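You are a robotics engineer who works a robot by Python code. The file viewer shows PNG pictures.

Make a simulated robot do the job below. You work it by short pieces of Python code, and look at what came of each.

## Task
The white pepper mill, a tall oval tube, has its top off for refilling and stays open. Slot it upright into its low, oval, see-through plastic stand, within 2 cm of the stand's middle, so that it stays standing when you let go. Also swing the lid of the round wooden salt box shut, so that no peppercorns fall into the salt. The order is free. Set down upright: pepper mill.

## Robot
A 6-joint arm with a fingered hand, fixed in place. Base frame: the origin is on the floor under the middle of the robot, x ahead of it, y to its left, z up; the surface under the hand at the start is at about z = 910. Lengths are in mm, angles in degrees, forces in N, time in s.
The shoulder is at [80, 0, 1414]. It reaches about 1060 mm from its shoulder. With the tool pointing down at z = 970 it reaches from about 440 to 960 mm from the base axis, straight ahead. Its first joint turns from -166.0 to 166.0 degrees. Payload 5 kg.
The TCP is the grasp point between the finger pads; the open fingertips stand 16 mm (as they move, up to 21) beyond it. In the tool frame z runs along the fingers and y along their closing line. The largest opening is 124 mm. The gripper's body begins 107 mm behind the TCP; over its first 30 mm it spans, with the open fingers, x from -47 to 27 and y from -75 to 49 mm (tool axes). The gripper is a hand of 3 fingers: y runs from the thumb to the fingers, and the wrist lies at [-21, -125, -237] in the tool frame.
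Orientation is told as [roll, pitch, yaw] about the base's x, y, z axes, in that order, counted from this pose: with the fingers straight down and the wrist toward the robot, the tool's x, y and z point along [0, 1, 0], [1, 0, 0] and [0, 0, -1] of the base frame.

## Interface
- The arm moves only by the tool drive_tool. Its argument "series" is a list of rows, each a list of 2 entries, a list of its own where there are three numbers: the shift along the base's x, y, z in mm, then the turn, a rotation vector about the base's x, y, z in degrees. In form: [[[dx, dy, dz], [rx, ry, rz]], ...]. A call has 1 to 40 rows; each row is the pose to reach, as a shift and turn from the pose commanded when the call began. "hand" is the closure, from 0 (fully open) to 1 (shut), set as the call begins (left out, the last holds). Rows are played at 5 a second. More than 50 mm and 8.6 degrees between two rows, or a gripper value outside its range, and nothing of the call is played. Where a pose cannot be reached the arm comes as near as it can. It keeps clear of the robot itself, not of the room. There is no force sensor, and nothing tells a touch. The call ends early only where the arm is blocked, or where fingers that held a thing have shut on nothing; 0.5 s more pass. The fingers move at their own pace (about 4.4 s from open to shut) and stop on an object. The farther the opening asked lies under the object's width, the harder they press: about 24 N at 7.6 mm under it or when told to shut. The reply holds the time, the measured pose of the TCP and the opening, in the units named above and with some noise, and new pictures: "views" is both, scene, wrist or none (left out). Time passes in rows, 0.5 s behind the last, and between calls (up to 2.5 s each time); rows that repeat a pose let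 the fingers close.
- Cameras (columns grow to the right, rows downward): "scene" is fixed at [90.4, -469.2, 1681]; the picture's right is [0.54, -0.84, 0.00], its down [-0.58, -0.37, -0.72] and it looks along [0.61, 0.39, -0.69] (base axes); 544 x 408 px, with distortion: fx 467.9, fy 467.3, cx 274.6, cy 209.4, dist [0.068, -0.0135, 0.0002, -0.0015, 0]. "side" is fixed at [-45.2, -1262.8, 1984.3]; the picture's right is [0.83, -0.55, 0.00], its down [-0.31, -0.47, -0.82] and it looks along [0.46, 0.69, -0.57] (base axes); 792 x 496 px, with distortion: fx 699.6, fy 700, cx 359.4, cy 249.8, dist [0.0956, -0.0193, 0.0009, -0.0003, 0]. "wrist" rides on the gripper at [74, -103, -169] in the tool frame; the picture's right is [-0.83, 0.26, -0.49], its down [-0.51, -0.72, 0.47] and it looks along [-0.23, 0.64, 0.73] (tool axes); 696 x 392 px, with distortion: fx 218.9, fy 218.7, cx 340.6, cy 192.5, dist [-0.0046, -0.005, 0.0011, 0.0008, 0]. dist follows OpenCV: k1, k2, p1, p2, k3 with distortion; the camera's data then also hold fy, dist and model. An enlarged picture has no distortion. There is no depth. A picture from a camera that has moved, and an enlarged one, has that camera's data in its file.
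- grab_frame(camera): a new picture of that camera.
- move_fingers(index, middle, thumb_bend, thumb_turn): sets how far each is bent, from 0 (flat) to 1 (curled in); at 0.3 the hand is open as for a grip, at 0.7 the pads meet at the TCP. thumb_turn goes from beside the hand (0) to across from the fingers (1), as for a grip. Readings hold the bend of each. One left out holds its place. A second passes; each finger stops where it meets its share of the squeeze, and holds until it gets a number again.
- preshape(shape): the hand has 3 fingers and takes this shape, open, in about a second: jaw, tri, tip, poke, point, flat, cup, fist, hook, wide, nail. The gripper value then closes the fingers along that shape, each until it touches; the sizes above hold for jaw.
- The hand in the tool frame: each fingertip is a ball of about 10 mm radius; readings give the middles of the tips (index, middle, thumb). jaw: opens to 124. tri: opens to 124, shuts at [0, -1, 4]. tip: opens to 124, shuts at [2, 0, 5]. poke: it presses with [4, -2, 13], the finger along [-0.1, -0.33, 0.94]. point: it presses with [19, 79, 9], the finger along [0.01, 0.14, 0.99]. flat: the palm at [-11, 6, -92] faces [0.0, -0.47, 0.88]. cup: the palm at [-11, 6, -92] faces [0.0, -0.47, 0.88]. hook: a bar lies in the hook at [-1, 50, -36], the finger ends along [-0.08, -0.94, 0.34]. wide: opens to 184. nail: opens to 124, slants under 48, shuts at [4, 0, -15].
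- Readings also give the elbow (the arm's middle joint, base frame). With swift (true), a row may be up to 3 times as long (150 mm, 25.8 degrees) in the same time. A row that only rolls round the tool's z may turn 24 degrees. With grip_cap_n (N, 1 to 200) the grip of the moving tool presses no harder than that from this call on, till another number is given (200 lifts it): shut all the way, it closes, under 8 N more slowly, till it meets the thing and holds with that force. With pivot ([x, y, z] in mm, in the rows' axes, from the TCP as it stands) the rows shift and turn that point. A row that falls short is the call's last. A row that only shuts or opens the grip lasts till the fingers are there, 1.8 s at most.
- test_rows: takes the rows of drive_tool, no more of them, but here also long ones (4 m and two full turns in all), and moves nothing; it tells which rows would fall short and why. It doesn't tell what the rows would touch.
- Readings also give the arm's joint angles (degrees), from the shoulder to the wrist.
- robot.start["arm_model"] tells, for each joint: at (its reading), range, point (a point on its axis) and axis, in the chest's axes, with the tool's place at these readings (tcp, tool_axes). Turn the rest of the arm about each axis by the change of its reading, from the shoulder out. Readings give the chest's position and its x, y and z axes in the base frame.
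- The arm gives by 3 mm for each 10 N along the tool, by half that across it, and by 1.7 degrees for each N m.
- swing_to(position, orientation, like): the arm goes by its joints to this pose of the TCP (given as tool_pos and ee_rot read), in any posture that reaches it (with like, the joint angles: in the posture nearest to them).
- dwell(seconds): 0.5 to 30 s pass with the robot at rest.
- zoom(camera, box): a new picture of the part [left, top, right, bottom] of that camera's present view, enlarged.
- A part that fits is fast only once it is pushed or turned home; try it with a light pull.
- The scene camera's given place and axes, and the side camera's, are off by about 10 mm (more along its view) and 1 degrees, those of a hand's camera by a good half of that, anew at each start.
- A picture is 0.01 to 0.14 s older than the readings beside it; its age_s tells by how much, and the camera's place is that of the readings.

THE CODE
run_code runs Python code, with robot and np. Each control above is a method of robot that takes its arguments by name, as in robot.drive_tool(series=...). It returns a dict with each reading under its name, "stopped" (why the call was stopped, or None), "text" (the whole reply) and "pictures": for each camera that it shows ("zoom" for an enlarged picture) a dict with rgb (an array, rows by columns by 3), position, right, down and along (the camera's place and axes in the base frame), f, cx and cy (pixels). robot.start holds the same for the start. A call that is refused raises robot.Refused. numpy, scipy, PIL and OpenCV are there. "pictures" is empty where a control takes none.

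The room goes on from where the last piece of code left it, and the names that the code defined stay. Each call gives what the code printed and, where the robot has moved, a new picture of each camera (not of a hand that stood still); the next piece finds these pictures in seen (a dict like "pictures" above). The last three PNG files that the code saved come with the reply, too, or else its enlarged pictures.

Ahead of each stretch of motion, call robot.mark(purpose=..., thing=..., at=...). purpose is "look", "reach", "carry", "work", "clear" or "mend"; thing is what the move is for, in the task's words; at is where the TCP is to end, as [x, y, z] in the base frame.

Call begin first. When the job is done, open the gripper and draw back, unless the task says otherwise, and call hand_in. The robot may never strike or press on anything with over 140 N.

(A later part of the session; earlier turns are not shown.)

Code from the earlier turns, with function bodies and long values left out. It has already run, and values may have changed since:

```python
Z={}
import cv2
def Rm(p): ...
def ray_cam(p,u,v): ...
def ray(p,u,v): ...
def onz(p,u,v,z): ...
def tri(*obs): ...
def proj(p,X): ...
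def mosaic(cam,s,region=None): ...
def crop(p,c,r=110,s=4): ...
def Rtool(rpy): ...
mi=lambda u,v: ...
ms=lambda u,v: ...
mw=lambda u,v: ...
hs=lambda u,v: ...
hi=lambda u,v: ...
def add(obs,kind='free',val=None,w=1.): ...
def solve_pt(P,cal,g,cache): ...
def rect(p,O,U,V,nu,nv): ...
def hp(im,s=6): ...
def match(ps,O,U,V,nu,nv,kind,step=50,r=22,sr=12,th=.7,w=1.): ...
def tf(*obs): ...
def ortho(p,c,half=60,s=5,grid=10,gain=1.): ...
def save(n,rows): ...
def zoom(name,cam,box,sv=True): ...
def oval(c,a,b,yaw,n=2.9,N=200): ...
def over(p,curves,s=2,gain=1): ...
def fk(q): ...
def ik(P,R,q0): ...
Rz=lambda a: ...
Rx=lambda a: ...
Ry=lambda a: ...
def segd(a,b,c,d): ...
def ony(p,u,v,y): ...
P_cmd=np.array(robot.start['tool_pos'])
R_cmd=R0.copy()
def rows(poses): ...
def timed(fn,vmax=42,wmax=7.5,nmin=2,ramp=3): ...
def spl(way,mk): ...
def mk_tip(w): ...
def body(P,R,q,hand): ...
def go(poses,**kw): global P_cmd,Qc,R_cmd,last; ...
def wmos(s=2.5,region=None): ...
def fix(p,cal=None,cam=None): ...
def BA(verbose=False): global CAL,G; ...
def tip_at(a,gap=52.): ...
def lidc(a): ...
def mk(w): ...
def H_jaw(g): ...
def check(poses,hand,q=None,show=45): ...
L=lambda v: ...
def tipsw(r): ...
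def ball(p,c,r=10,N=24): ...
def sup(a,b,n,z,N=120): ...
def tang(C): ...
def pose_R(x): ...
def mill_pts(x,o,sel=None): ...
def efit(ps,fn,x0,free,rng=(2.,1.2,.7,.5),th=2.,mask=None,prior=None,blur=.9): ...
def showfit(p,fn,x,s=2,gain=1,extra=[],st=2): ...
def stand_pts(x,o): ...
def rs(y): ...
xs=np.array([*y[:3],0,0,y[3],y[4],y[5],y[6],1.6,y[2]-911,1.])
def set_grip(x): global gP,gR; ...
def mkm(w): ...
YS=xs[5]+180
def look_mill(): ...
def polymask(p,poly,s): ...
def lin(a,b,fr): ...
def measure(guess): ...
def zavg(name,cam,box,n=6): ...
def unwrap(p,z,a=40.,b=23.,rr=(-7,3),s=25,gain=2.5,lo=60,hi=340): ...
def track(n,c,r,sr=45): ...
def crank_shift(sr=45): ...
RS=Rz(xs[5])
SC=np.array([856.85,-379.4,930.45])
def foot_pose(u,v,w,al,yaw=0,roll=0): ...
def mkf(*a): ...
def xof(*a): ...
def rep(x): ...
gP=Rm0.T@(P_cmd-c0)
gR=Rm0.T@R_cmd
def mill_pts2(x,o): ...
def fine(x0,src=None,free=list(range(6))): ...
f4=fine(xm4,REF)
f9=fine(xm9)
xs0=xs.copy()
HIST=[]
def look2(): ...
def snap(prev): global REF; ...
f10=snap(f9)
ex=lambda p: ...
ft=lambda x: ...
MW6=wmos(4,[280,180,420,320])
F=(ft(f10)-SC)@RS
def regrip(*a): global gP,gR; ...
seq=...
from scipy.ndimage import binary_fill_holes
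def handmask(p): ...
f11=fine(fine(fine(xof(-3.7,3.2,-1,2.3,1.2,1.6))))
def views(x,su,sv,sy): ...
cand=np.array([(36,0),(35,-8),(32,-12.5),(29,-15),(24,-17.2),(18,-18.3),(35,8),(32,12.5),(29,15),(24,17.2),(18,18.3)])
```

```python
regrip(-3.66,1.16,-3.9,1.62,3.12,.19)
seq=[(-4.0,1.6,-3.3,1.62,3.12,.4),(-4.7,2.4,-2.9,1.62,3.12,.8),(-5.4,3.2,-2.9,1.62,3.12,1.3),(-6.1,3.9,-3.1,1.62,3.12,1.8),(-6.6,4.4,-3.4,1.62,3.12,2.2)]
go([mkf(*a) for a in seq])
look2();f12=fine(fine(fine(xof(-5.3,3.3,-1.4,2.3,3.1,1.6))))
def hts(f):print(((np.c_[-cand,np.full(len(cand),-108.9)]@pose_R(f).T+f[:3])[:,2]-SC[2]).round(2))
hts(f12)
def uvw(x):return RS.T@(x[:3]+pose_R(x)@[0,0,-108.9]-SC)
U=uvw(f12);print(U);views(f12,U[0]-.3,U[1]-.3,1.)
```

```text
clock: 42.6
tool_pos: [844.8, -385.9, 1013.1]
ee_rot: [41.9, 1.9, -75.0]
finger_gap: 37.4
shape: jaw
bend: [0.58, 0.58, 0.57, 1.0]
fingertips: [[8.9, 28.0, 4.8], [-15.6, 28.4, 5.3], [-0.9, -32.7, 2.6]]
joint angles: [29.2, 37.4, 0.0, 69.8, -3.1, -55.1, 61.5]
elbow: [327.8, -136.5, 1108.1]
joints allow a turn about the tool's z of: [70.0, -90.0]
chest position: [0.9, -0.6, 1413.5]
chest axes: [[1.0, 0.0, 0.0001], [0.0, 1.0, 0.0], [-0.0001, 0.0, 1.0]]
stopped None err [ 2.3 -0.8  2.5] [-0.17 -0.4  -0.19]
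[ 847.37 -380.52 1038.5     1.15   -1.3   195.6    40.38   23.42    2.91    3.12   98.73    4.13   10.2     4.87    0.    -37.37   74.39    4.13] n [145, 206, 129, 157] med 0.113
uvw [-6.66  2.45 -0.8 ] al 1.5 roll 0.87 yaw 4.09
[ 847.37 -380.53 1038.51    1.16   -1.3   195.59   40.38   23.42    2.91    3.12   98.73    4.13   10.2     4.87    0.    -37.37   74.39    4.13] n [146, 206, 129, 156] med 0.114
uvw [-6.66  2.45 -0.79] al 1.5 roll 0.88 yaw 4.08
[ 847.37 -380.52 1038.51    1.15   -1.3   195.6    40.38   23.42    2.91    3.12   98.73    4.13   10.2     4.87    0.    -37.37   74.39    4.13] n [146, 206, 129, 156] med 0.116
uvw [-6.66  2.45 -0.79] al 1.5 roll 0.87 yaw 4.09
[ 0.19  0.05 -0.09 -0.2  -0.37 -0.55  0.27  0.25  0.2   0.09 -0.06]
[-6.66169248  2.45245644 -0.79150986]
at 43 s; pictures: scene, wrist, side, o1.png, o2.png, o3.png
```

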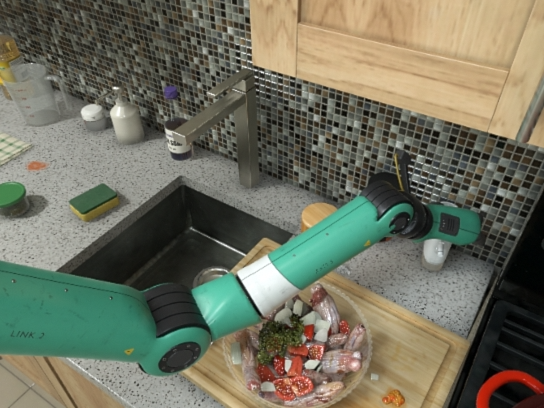

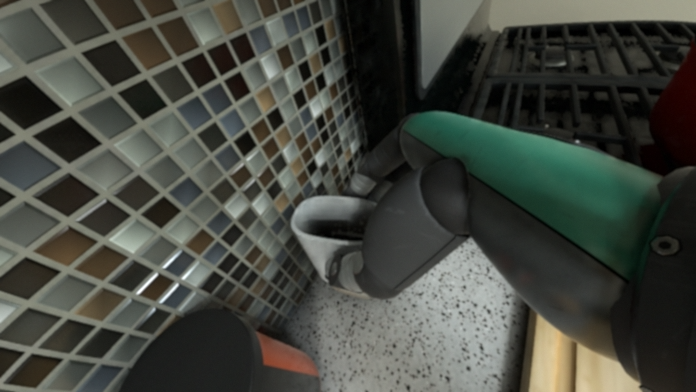

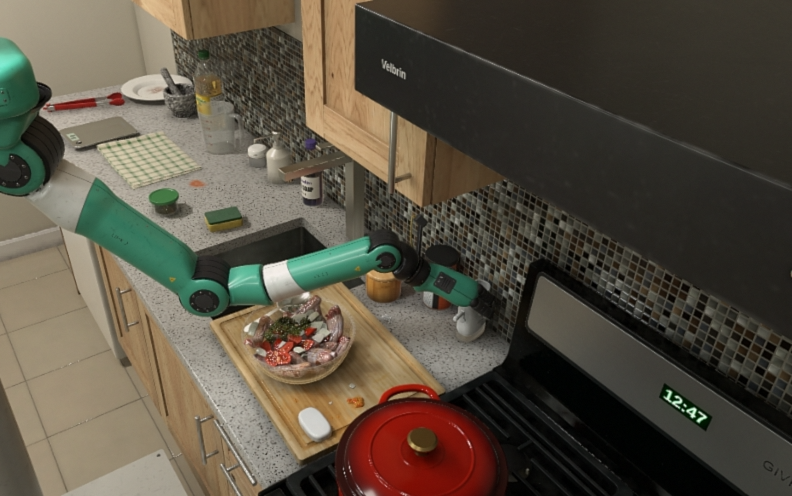

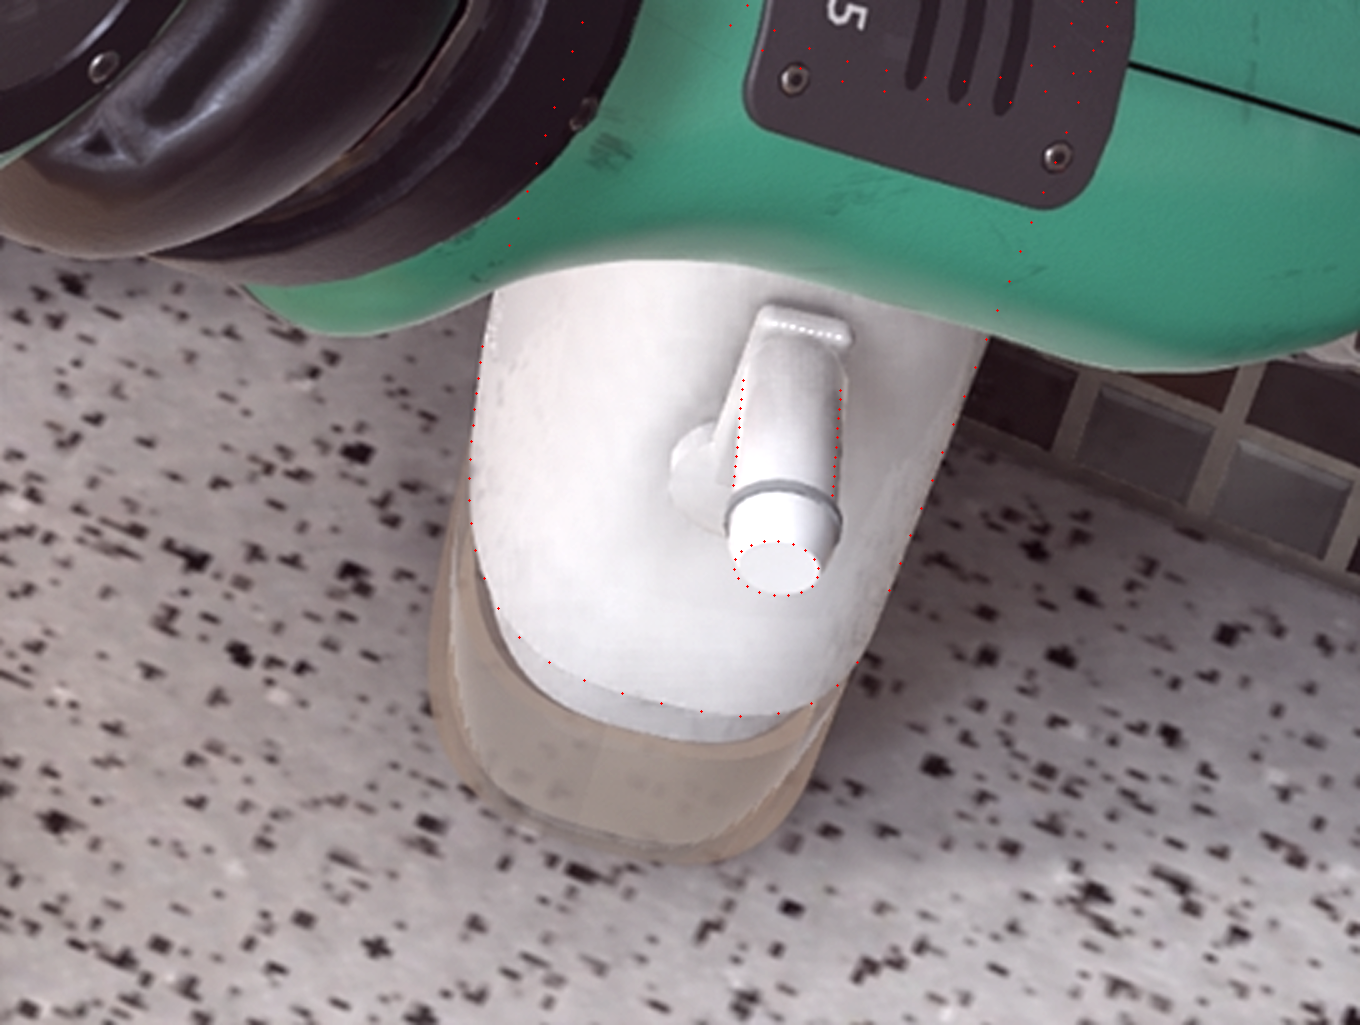

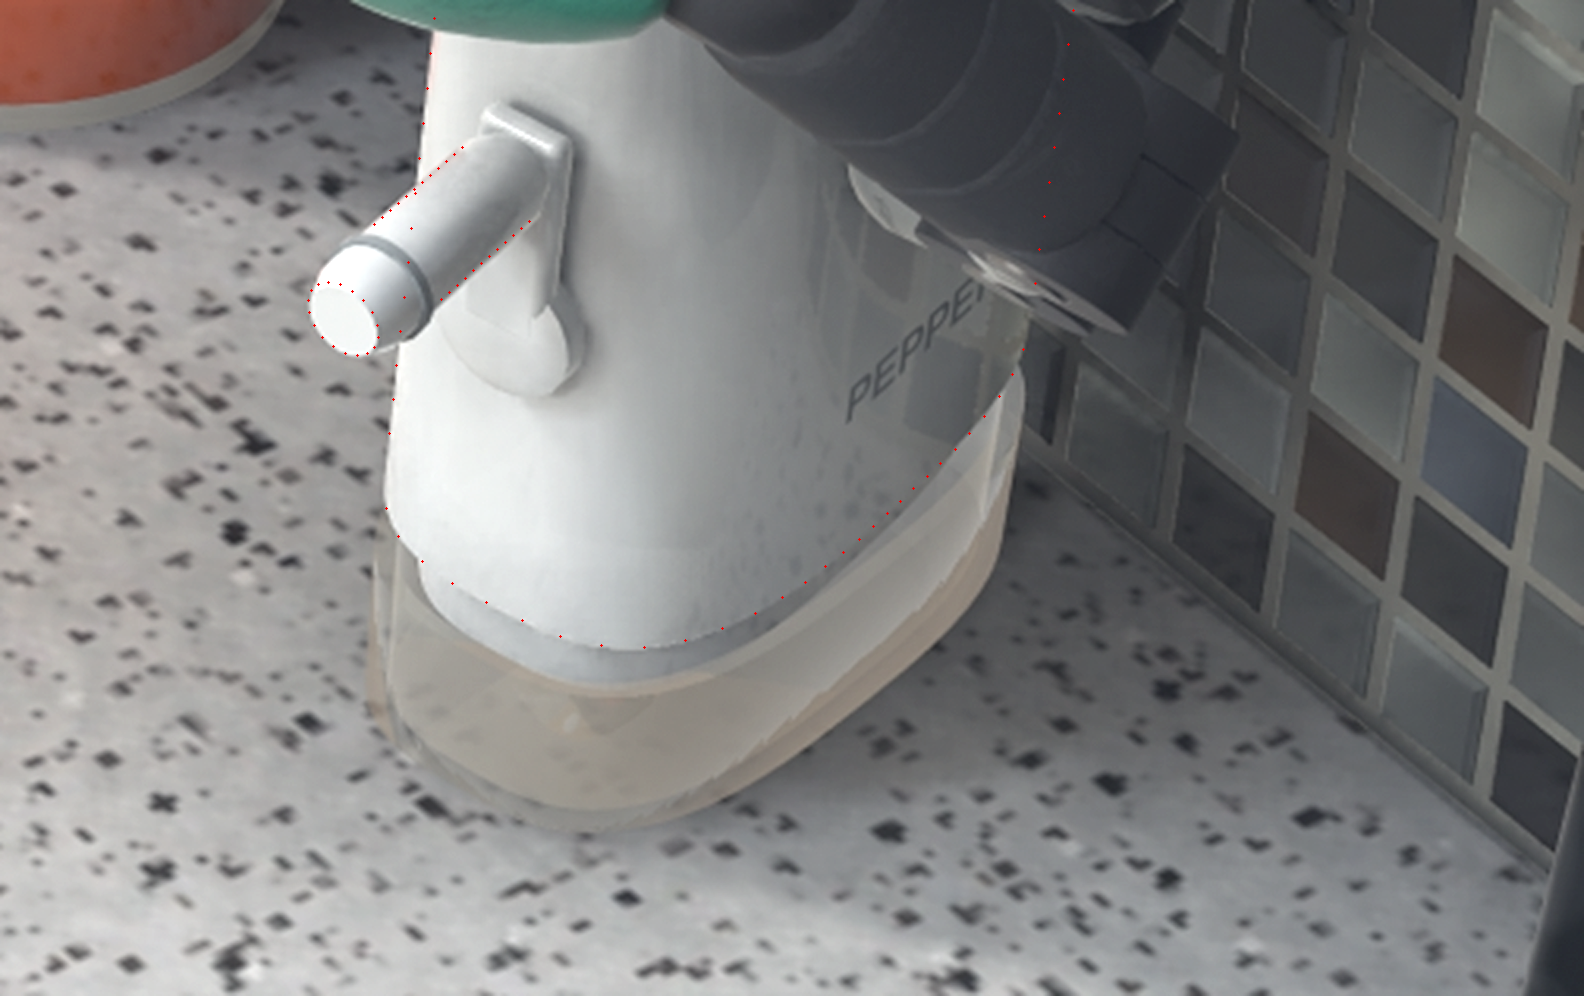

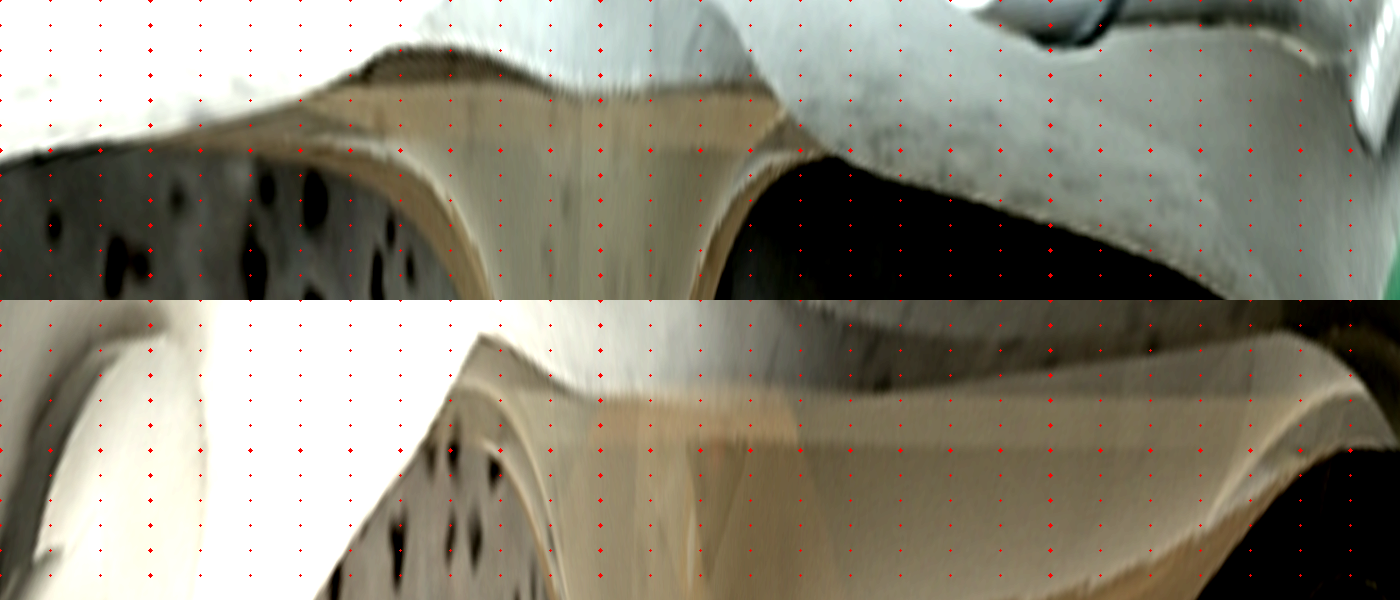

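```python
regrip(-6.66,2.45,-3.0,1.5,4.09,.87)
seq=[(-6.66,2.45,-3.,1.5,4.09,1.7),(-6.66,2.4,-3.1,1.6,4.09,2.6),(-6.7,2.2,-3.2,1.7,3.4,2.9),(-6.9,1.9,-3.3,1.7,2.3,2.8),(-7.2,1.4,-3.3,1.7,1.2,2.5),(-7.6,.8,-3.3,1.6,.2,2.1),(-8.1,.1,-3.3,1.5,-.6,1.7),(-8.6,-.5,-3.3,1.4,-1.,1.3)]
go([mkf(*a) for a in seq])
look2();f13=fine(fine(fine(xof(-8,1,-1.4,1.8,-.8,2.2))))
hts(f13)
U=uvw(f13);print(U);views(f13,U[0]-.3,U[1],f13[5]-YS-1)
```

```text
clock: 44.4
tool_pos: [840.3, -388.2, 1011.5]
ee_rot: [41.9, 2.8, -79.6]
finger_gap: 38.0
shape: jaw
bend: [0.58, 0.58, 0.57, 1.0]
fingertips: [[8.9, 28.0, 4.8], [-15.3, 28.6, 5.1], [-0.6, -32.8, 3.5]]
joint angles: [28.2, 37.2, 0.0, 70.4, -7.8, -56.7, 68.0]
elbow: [330.0, -135.6, 1107.4]
joints allow a turn about the tool's z of: [70.0, -100.0]
chest position: [0.9, -0.6, 1413.5]
chest axes: [[1.0, 0.0, 0.0], [0.0, 1.0, 0.0], [0.0, 0.0, 1.0]]
stopped None err [-0.5  0.1  1.2] [ 0.28 -0.4   0.28]
[ 844.02 -383.74 1037.87    2.33   -2.21  190.37   40.38   23.42    2.91    3.12   98.73    4.13   10.2     4.87    0.    -37.37   74.39    4.13] n [111, 225, 120, 155] med 0.096
uvw [-8.45  1.81 -1.31] al 2.63 roll 1.85 yaw -1.14
[ 844.   -383.75 1037.88    2.33   -2.21  190.37   40.38   23.42    2.91    3.12   98.73    4.13   10.2     4.87    0.    -37.37   74.39    4.13] n [111, 225, 120, 155] med 0.099
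uvw [-8.47  1.8  -1.3 ] al 2.63 roll 1.84 yaw -1.14
[ 844.   -383.74 1037.88    2.32   -2.21  190.38   40.38   23.42    2.91    3.12   98.73    4.13   10.2     4.87    0.    -37.37   74.39    4.13] n [111, 225, 120, 155] med 0.099
uvw [-8.46  1.8  -1.3 ] al 2.63 roll 1.84 yaw -1.13
[ 0.32  0.01 -0.27 -0.49 -0.79 -1.09  0.54  0.55  0.5   0.35  0.11]
[-8.4626008   1.80220456 -1.30445093]
at 44 s; pictures: scene, wrist, side, o1.png, o2.png, o3.png
```

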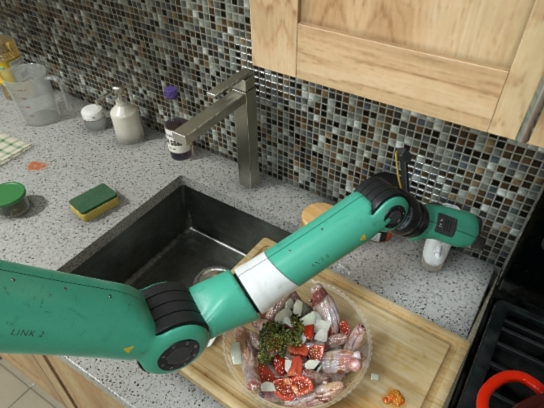

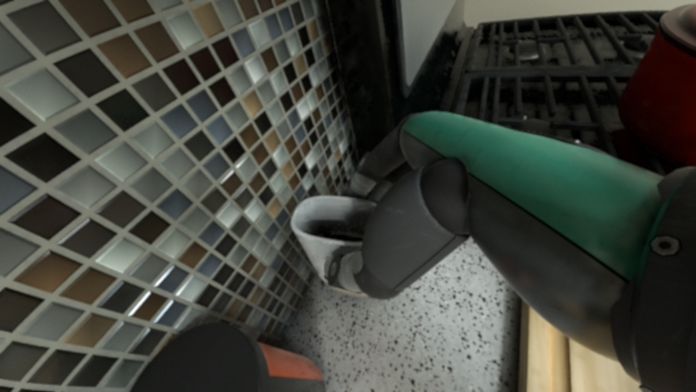

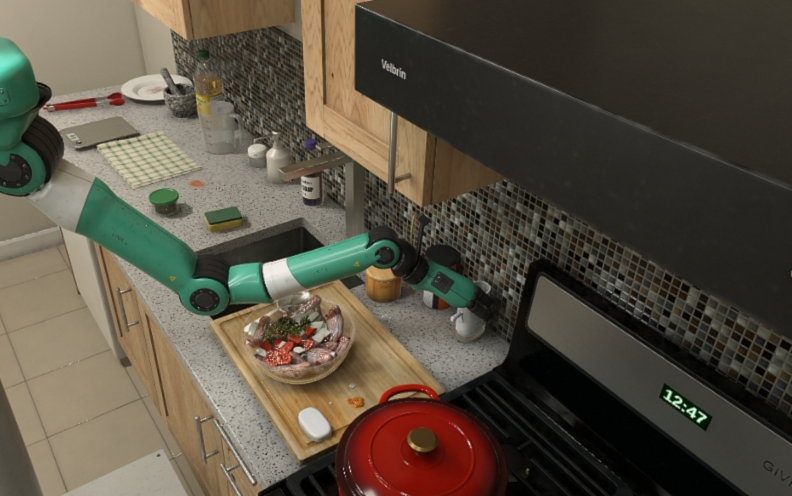

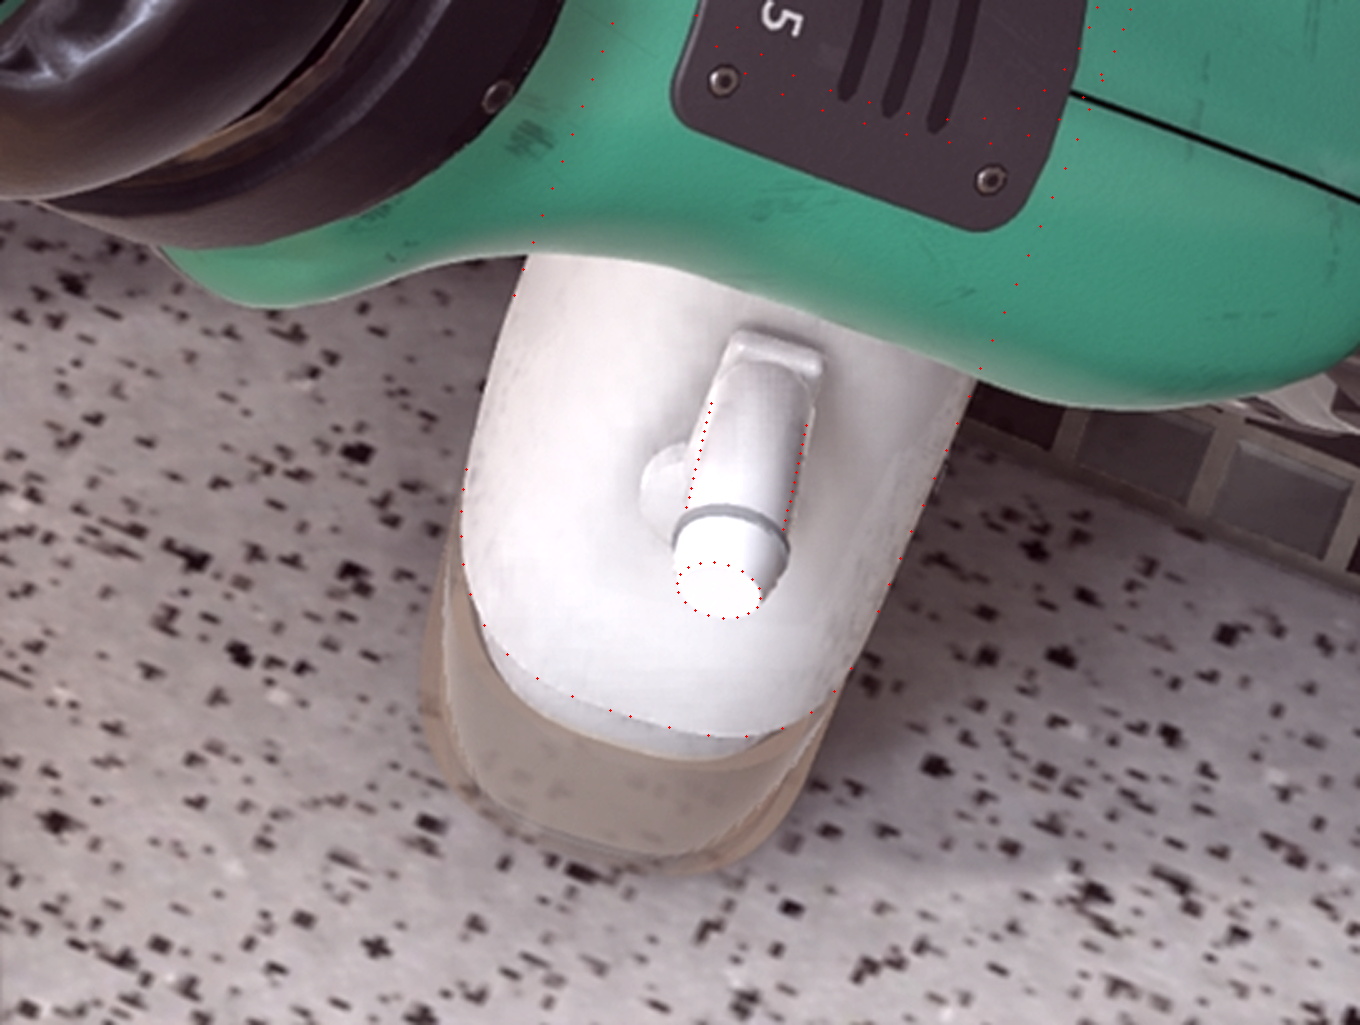

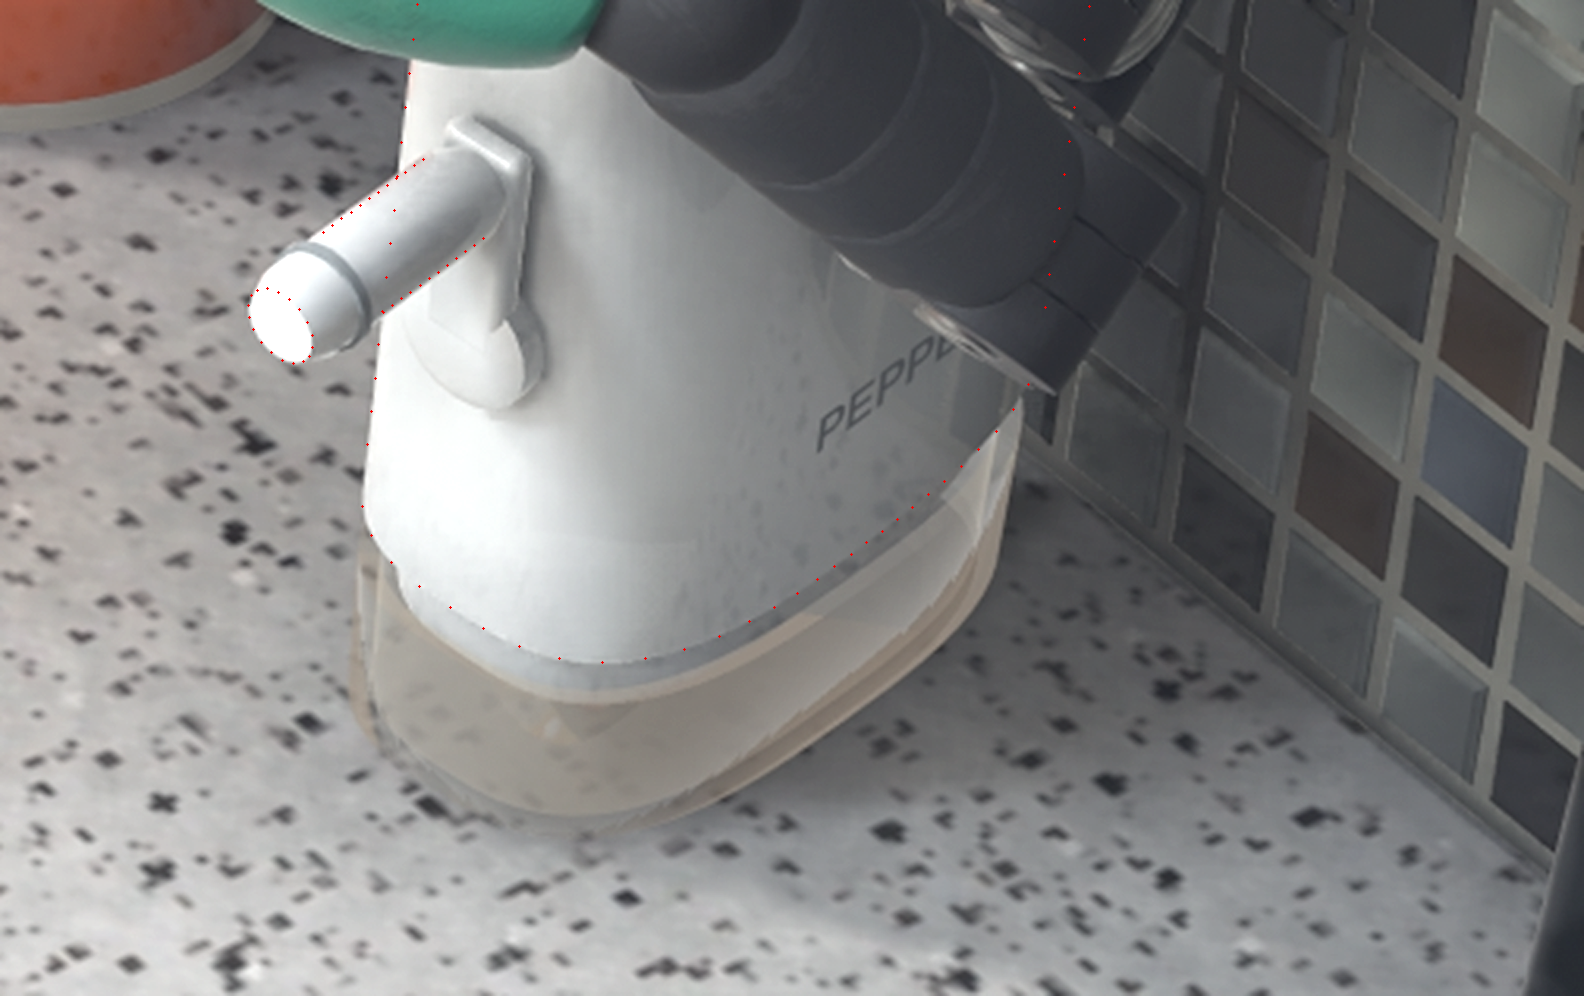

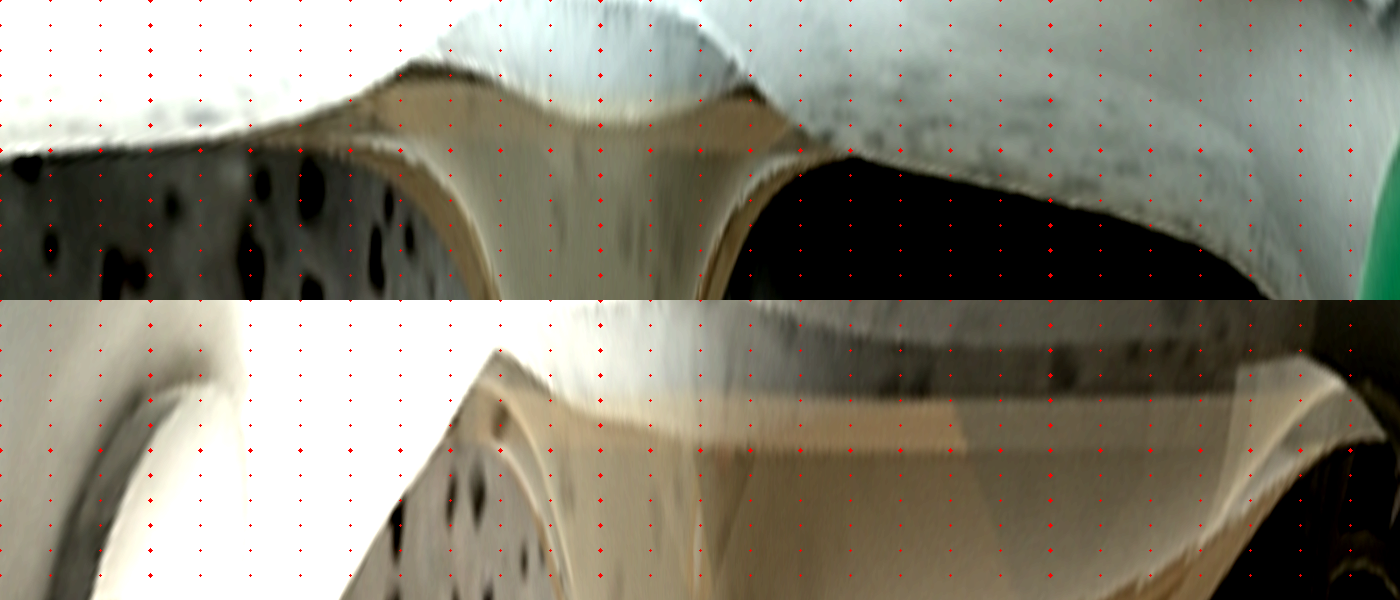

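```python
regrip(-8.46,1.8,-2.3,2.63,-1.13,1.84)
seq=[(-8.6,1.2,-2.4,2.5,-1.2,1.7),(-8.9,.4,-2.6,2.3,-1.4,1.5),(-9.2,-.4,-2.8,2.1,-1.6,1.3),(-9.5,-1.2,-2.9,1.9,-1.8,1.1),(-9.8,-1.9,-3.,1.7,-2.,.9),(-10.,-2.4,-3.1,1.6,-2.1,.8)]
go([mkf(*a) for a in seq])
look2();f14=fine(fine(fine(xof(-9.3,-.8,-3.1+max(0,last['tool_pos'][2]-P_cmd[2]-.3),2.,-2.3,1.5))))
hts(f14)
U=uvw(f14);print(U);views(f14,U[0]-.3,U[1],f14[5]-YS-.7)
```

```text
clock: 45.6
tool_pos: [842.1, -390.8, 1012.2]
ee_rot: [41.0, 1.6, -80.8]
finger_gap: 37.9
shape: jaw
bend: [0.58, 0.59, 0.57, 1.0]
fingertips: [[8.9, 28.0, 4.8], [-14.7, 27.4, 5.2], [0.5, -32.3, 4.7]]
joint angles: [27.6, 37.4, 0.0, 70.1, -10.7, -56.8, 69.7]
elbow: [329.5, -133.5, 1106.8]
joints allow a turn about the tool's z of: [70.0, -110.0]
chest position: [0.8, -0.6, 1413.5]
chest axes: [[1.0, 0.0, 0.0001], [0.0, 1.0, 0.0], [-0.0001, 0.0, 1.0]]
stopped None err [0.9 0.1 2.5] [ 0.14 -0.56  0.13]
[ 845.82 -385.79 1038.36    2.37   -1.75  187.73   40.38   23.42    2.91    3.12   98.73    4.13   10.2     4.87    0.    -37.37   74.39    4.13] n [112, 223, 116, 159] med 0.093
uvw [-7.93 -0.32 -0.85] al 2.19 roll 1.97 yaw -3.78
[ 845.81 -385.79 1038.36    2.36   -1.76  187.72   40.38   23.42    2.91    3.12   98.73    4.13   10.2     4.87    0.    -37.37   74.39    4.13] n [113, 223, 118, 159] med 0.094
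uvw [-7.92 -0.33 -0.85] al 2.2 roll 1.96 yaw -3.79
[ 845.81 -385.79 1038.36    2.36   -1.76  187.73   40.38   23.42    2.91    3.12   98.73    4.13   10.2     4.87    0.    -37.37   74.39    4.13] n [113, 223, 118, 159] med 0.096
uvw [-7.92 -0.33 -0.85] al 2.2 roll 1.97 yaw -3.78
[ 0.45  0.12 -0.16 -0.36 -0.62 -0.87  0.71  0.76  0.75  0.65  0.47]
[-7.91692777 -0.32832446 -0.84804776]
at 46 s; pictures: scene, wrist, side, o1.png, o2.png, o3.png
```

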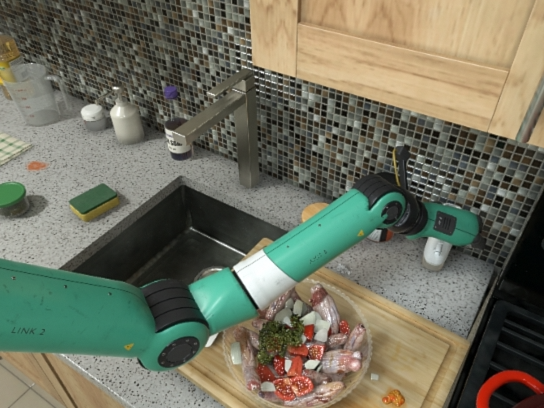

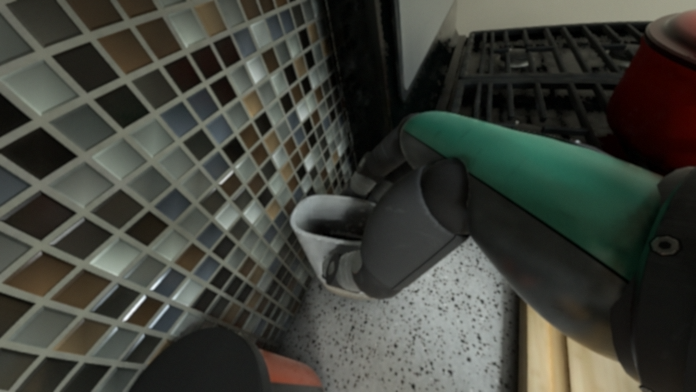

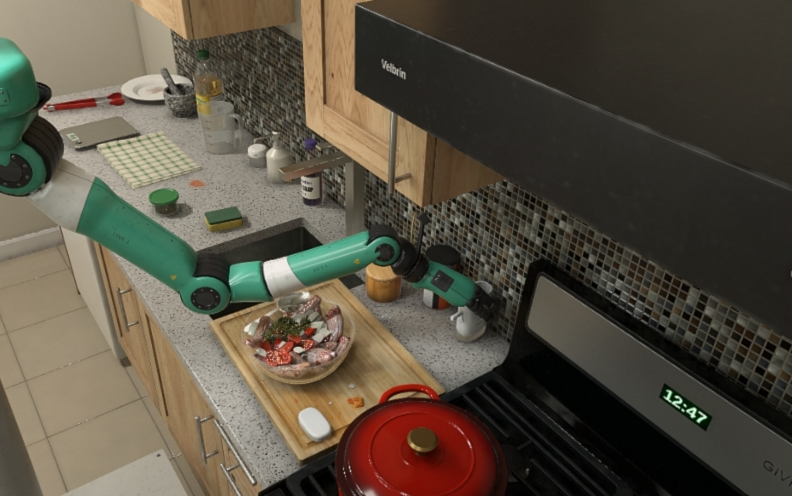

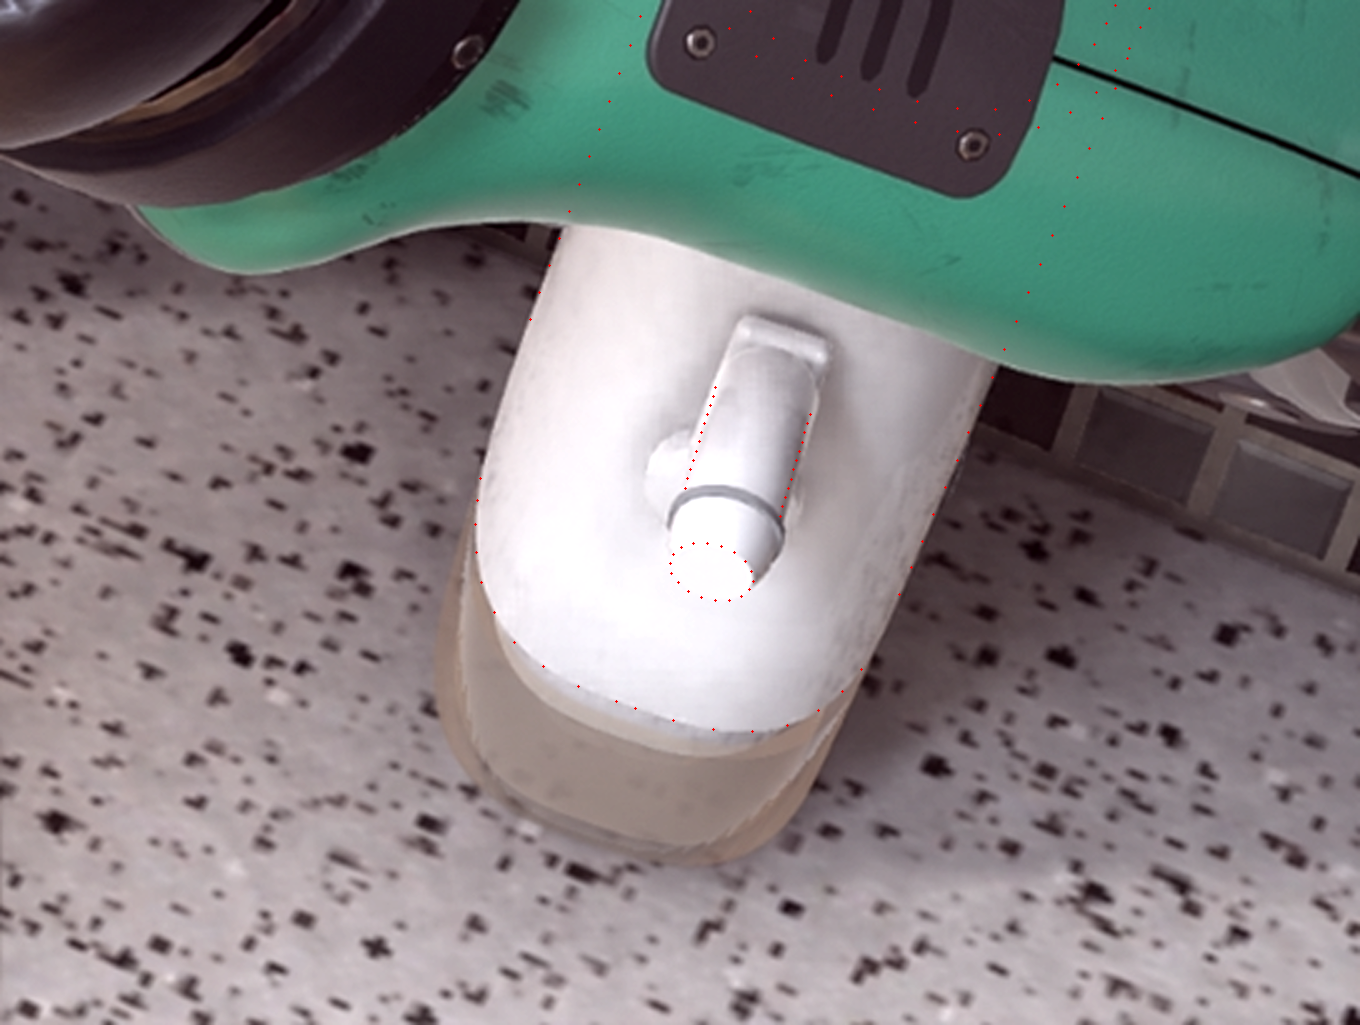

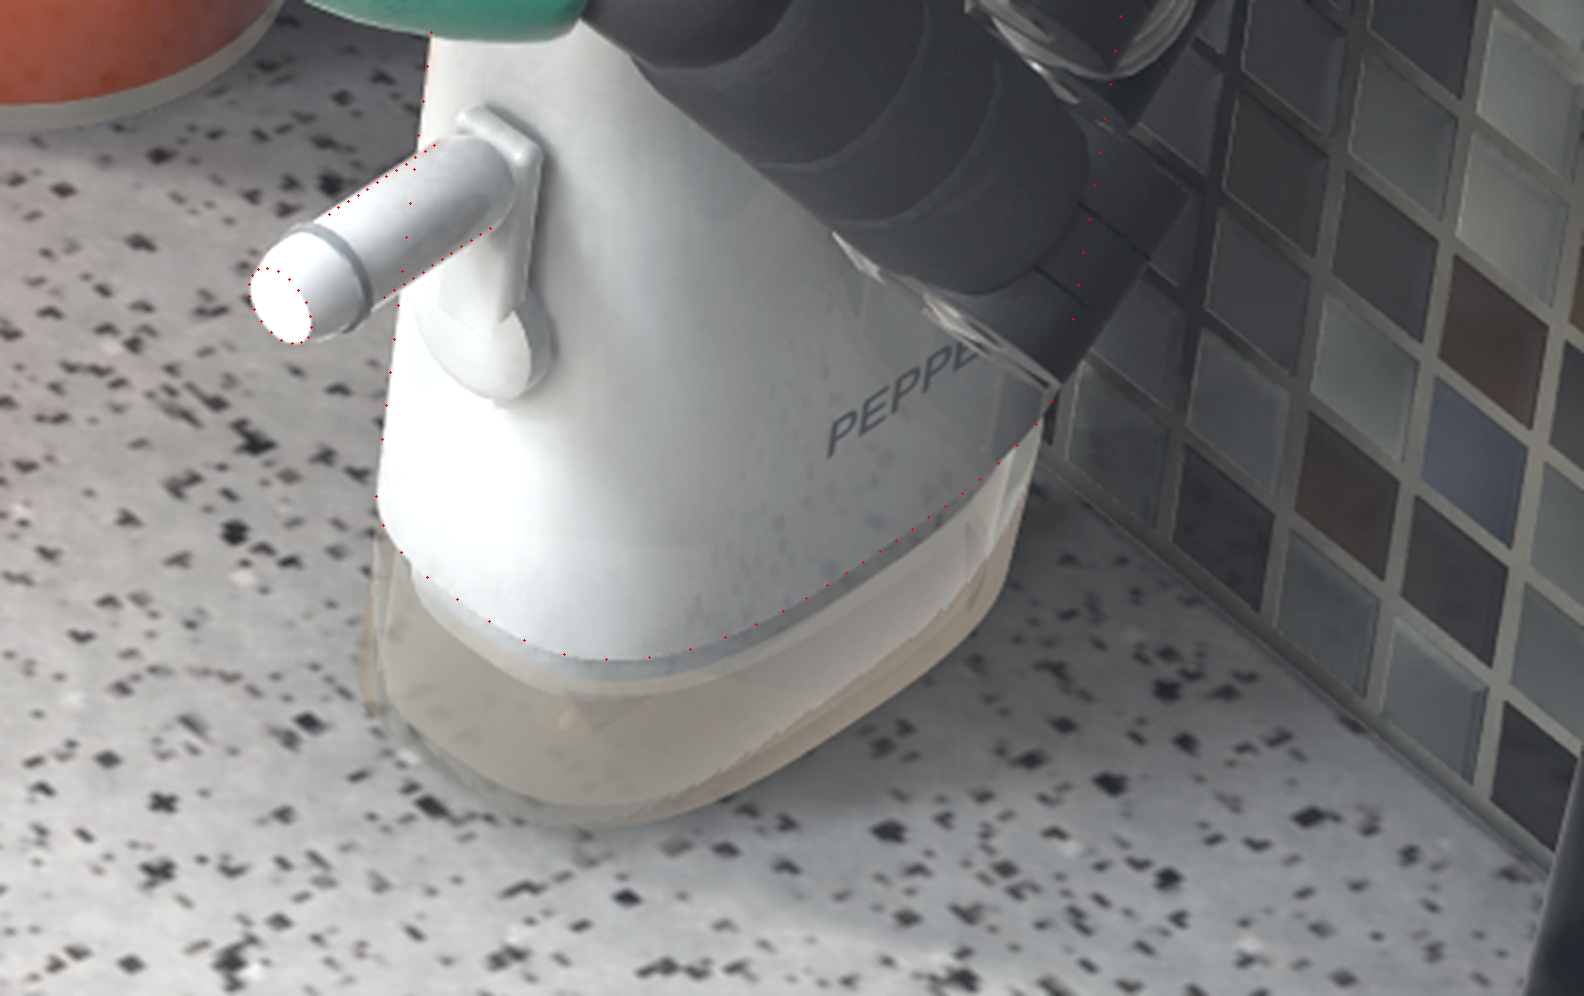

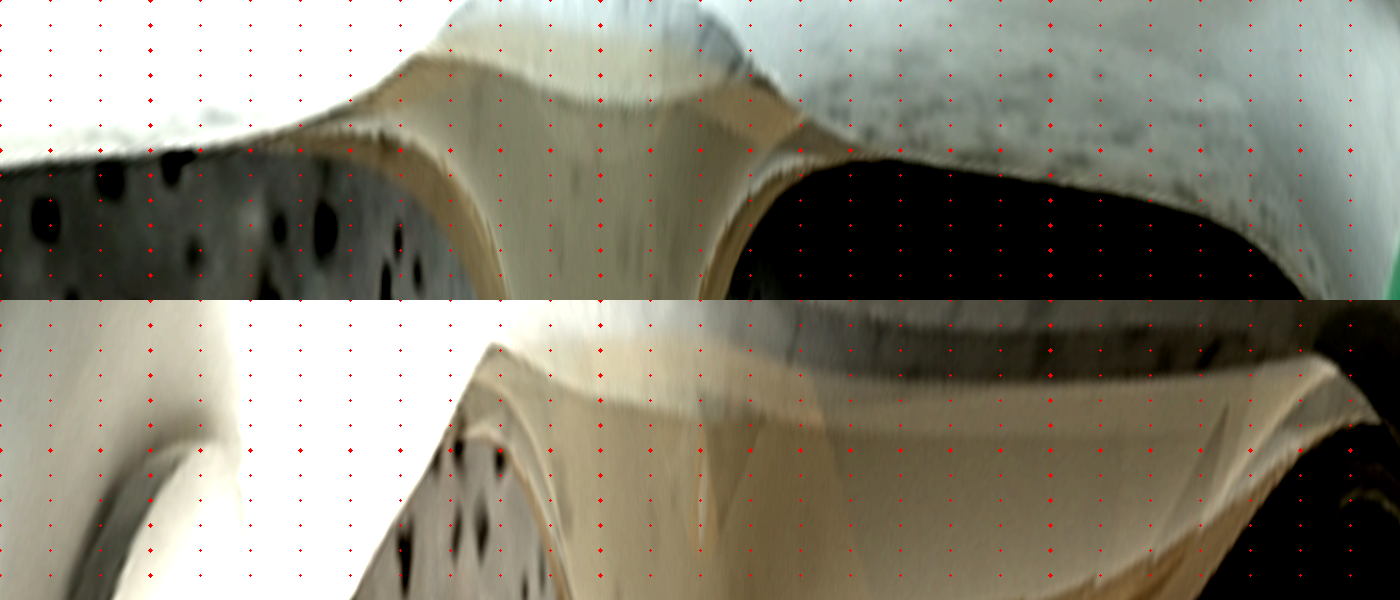

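```python
zavg('s_sc','scene',[405,225,465,280]);zavg('s_si','side',[445,305,505,350])
def cr(p,b,s=3,g=2.2): im=p['rgb'][b[1]:b[3],b[0]:b[2]];im=cv2.resize(im,None,fx=s,fy=s,interpolation=cv2.INTER_CUBIC).astype(float);return ((im-np.median(im))*g+130).clip(0,255).astype(np.uint8)
save('o1',[[cr(HIST[-2]['s_si'],(150,170,550,440))],[cr(Z['s_si'],(150,170,550,440))]])
save('o2',[[cr(HIST[-2]['s_sc'],(150,170,390,370)),cr(Z['s_sc'],(150,170,390,370))]])
MW7=wmos(4,[280,180,420,320]);save('o3',[[cv2.resize(MW7['rgb'],None,fx=2,fy=2,interpolation=cv2.INTER_CUBIC)]])
```

```text
at 46 s; pictures: o1.png, o2.png, o3.png
```

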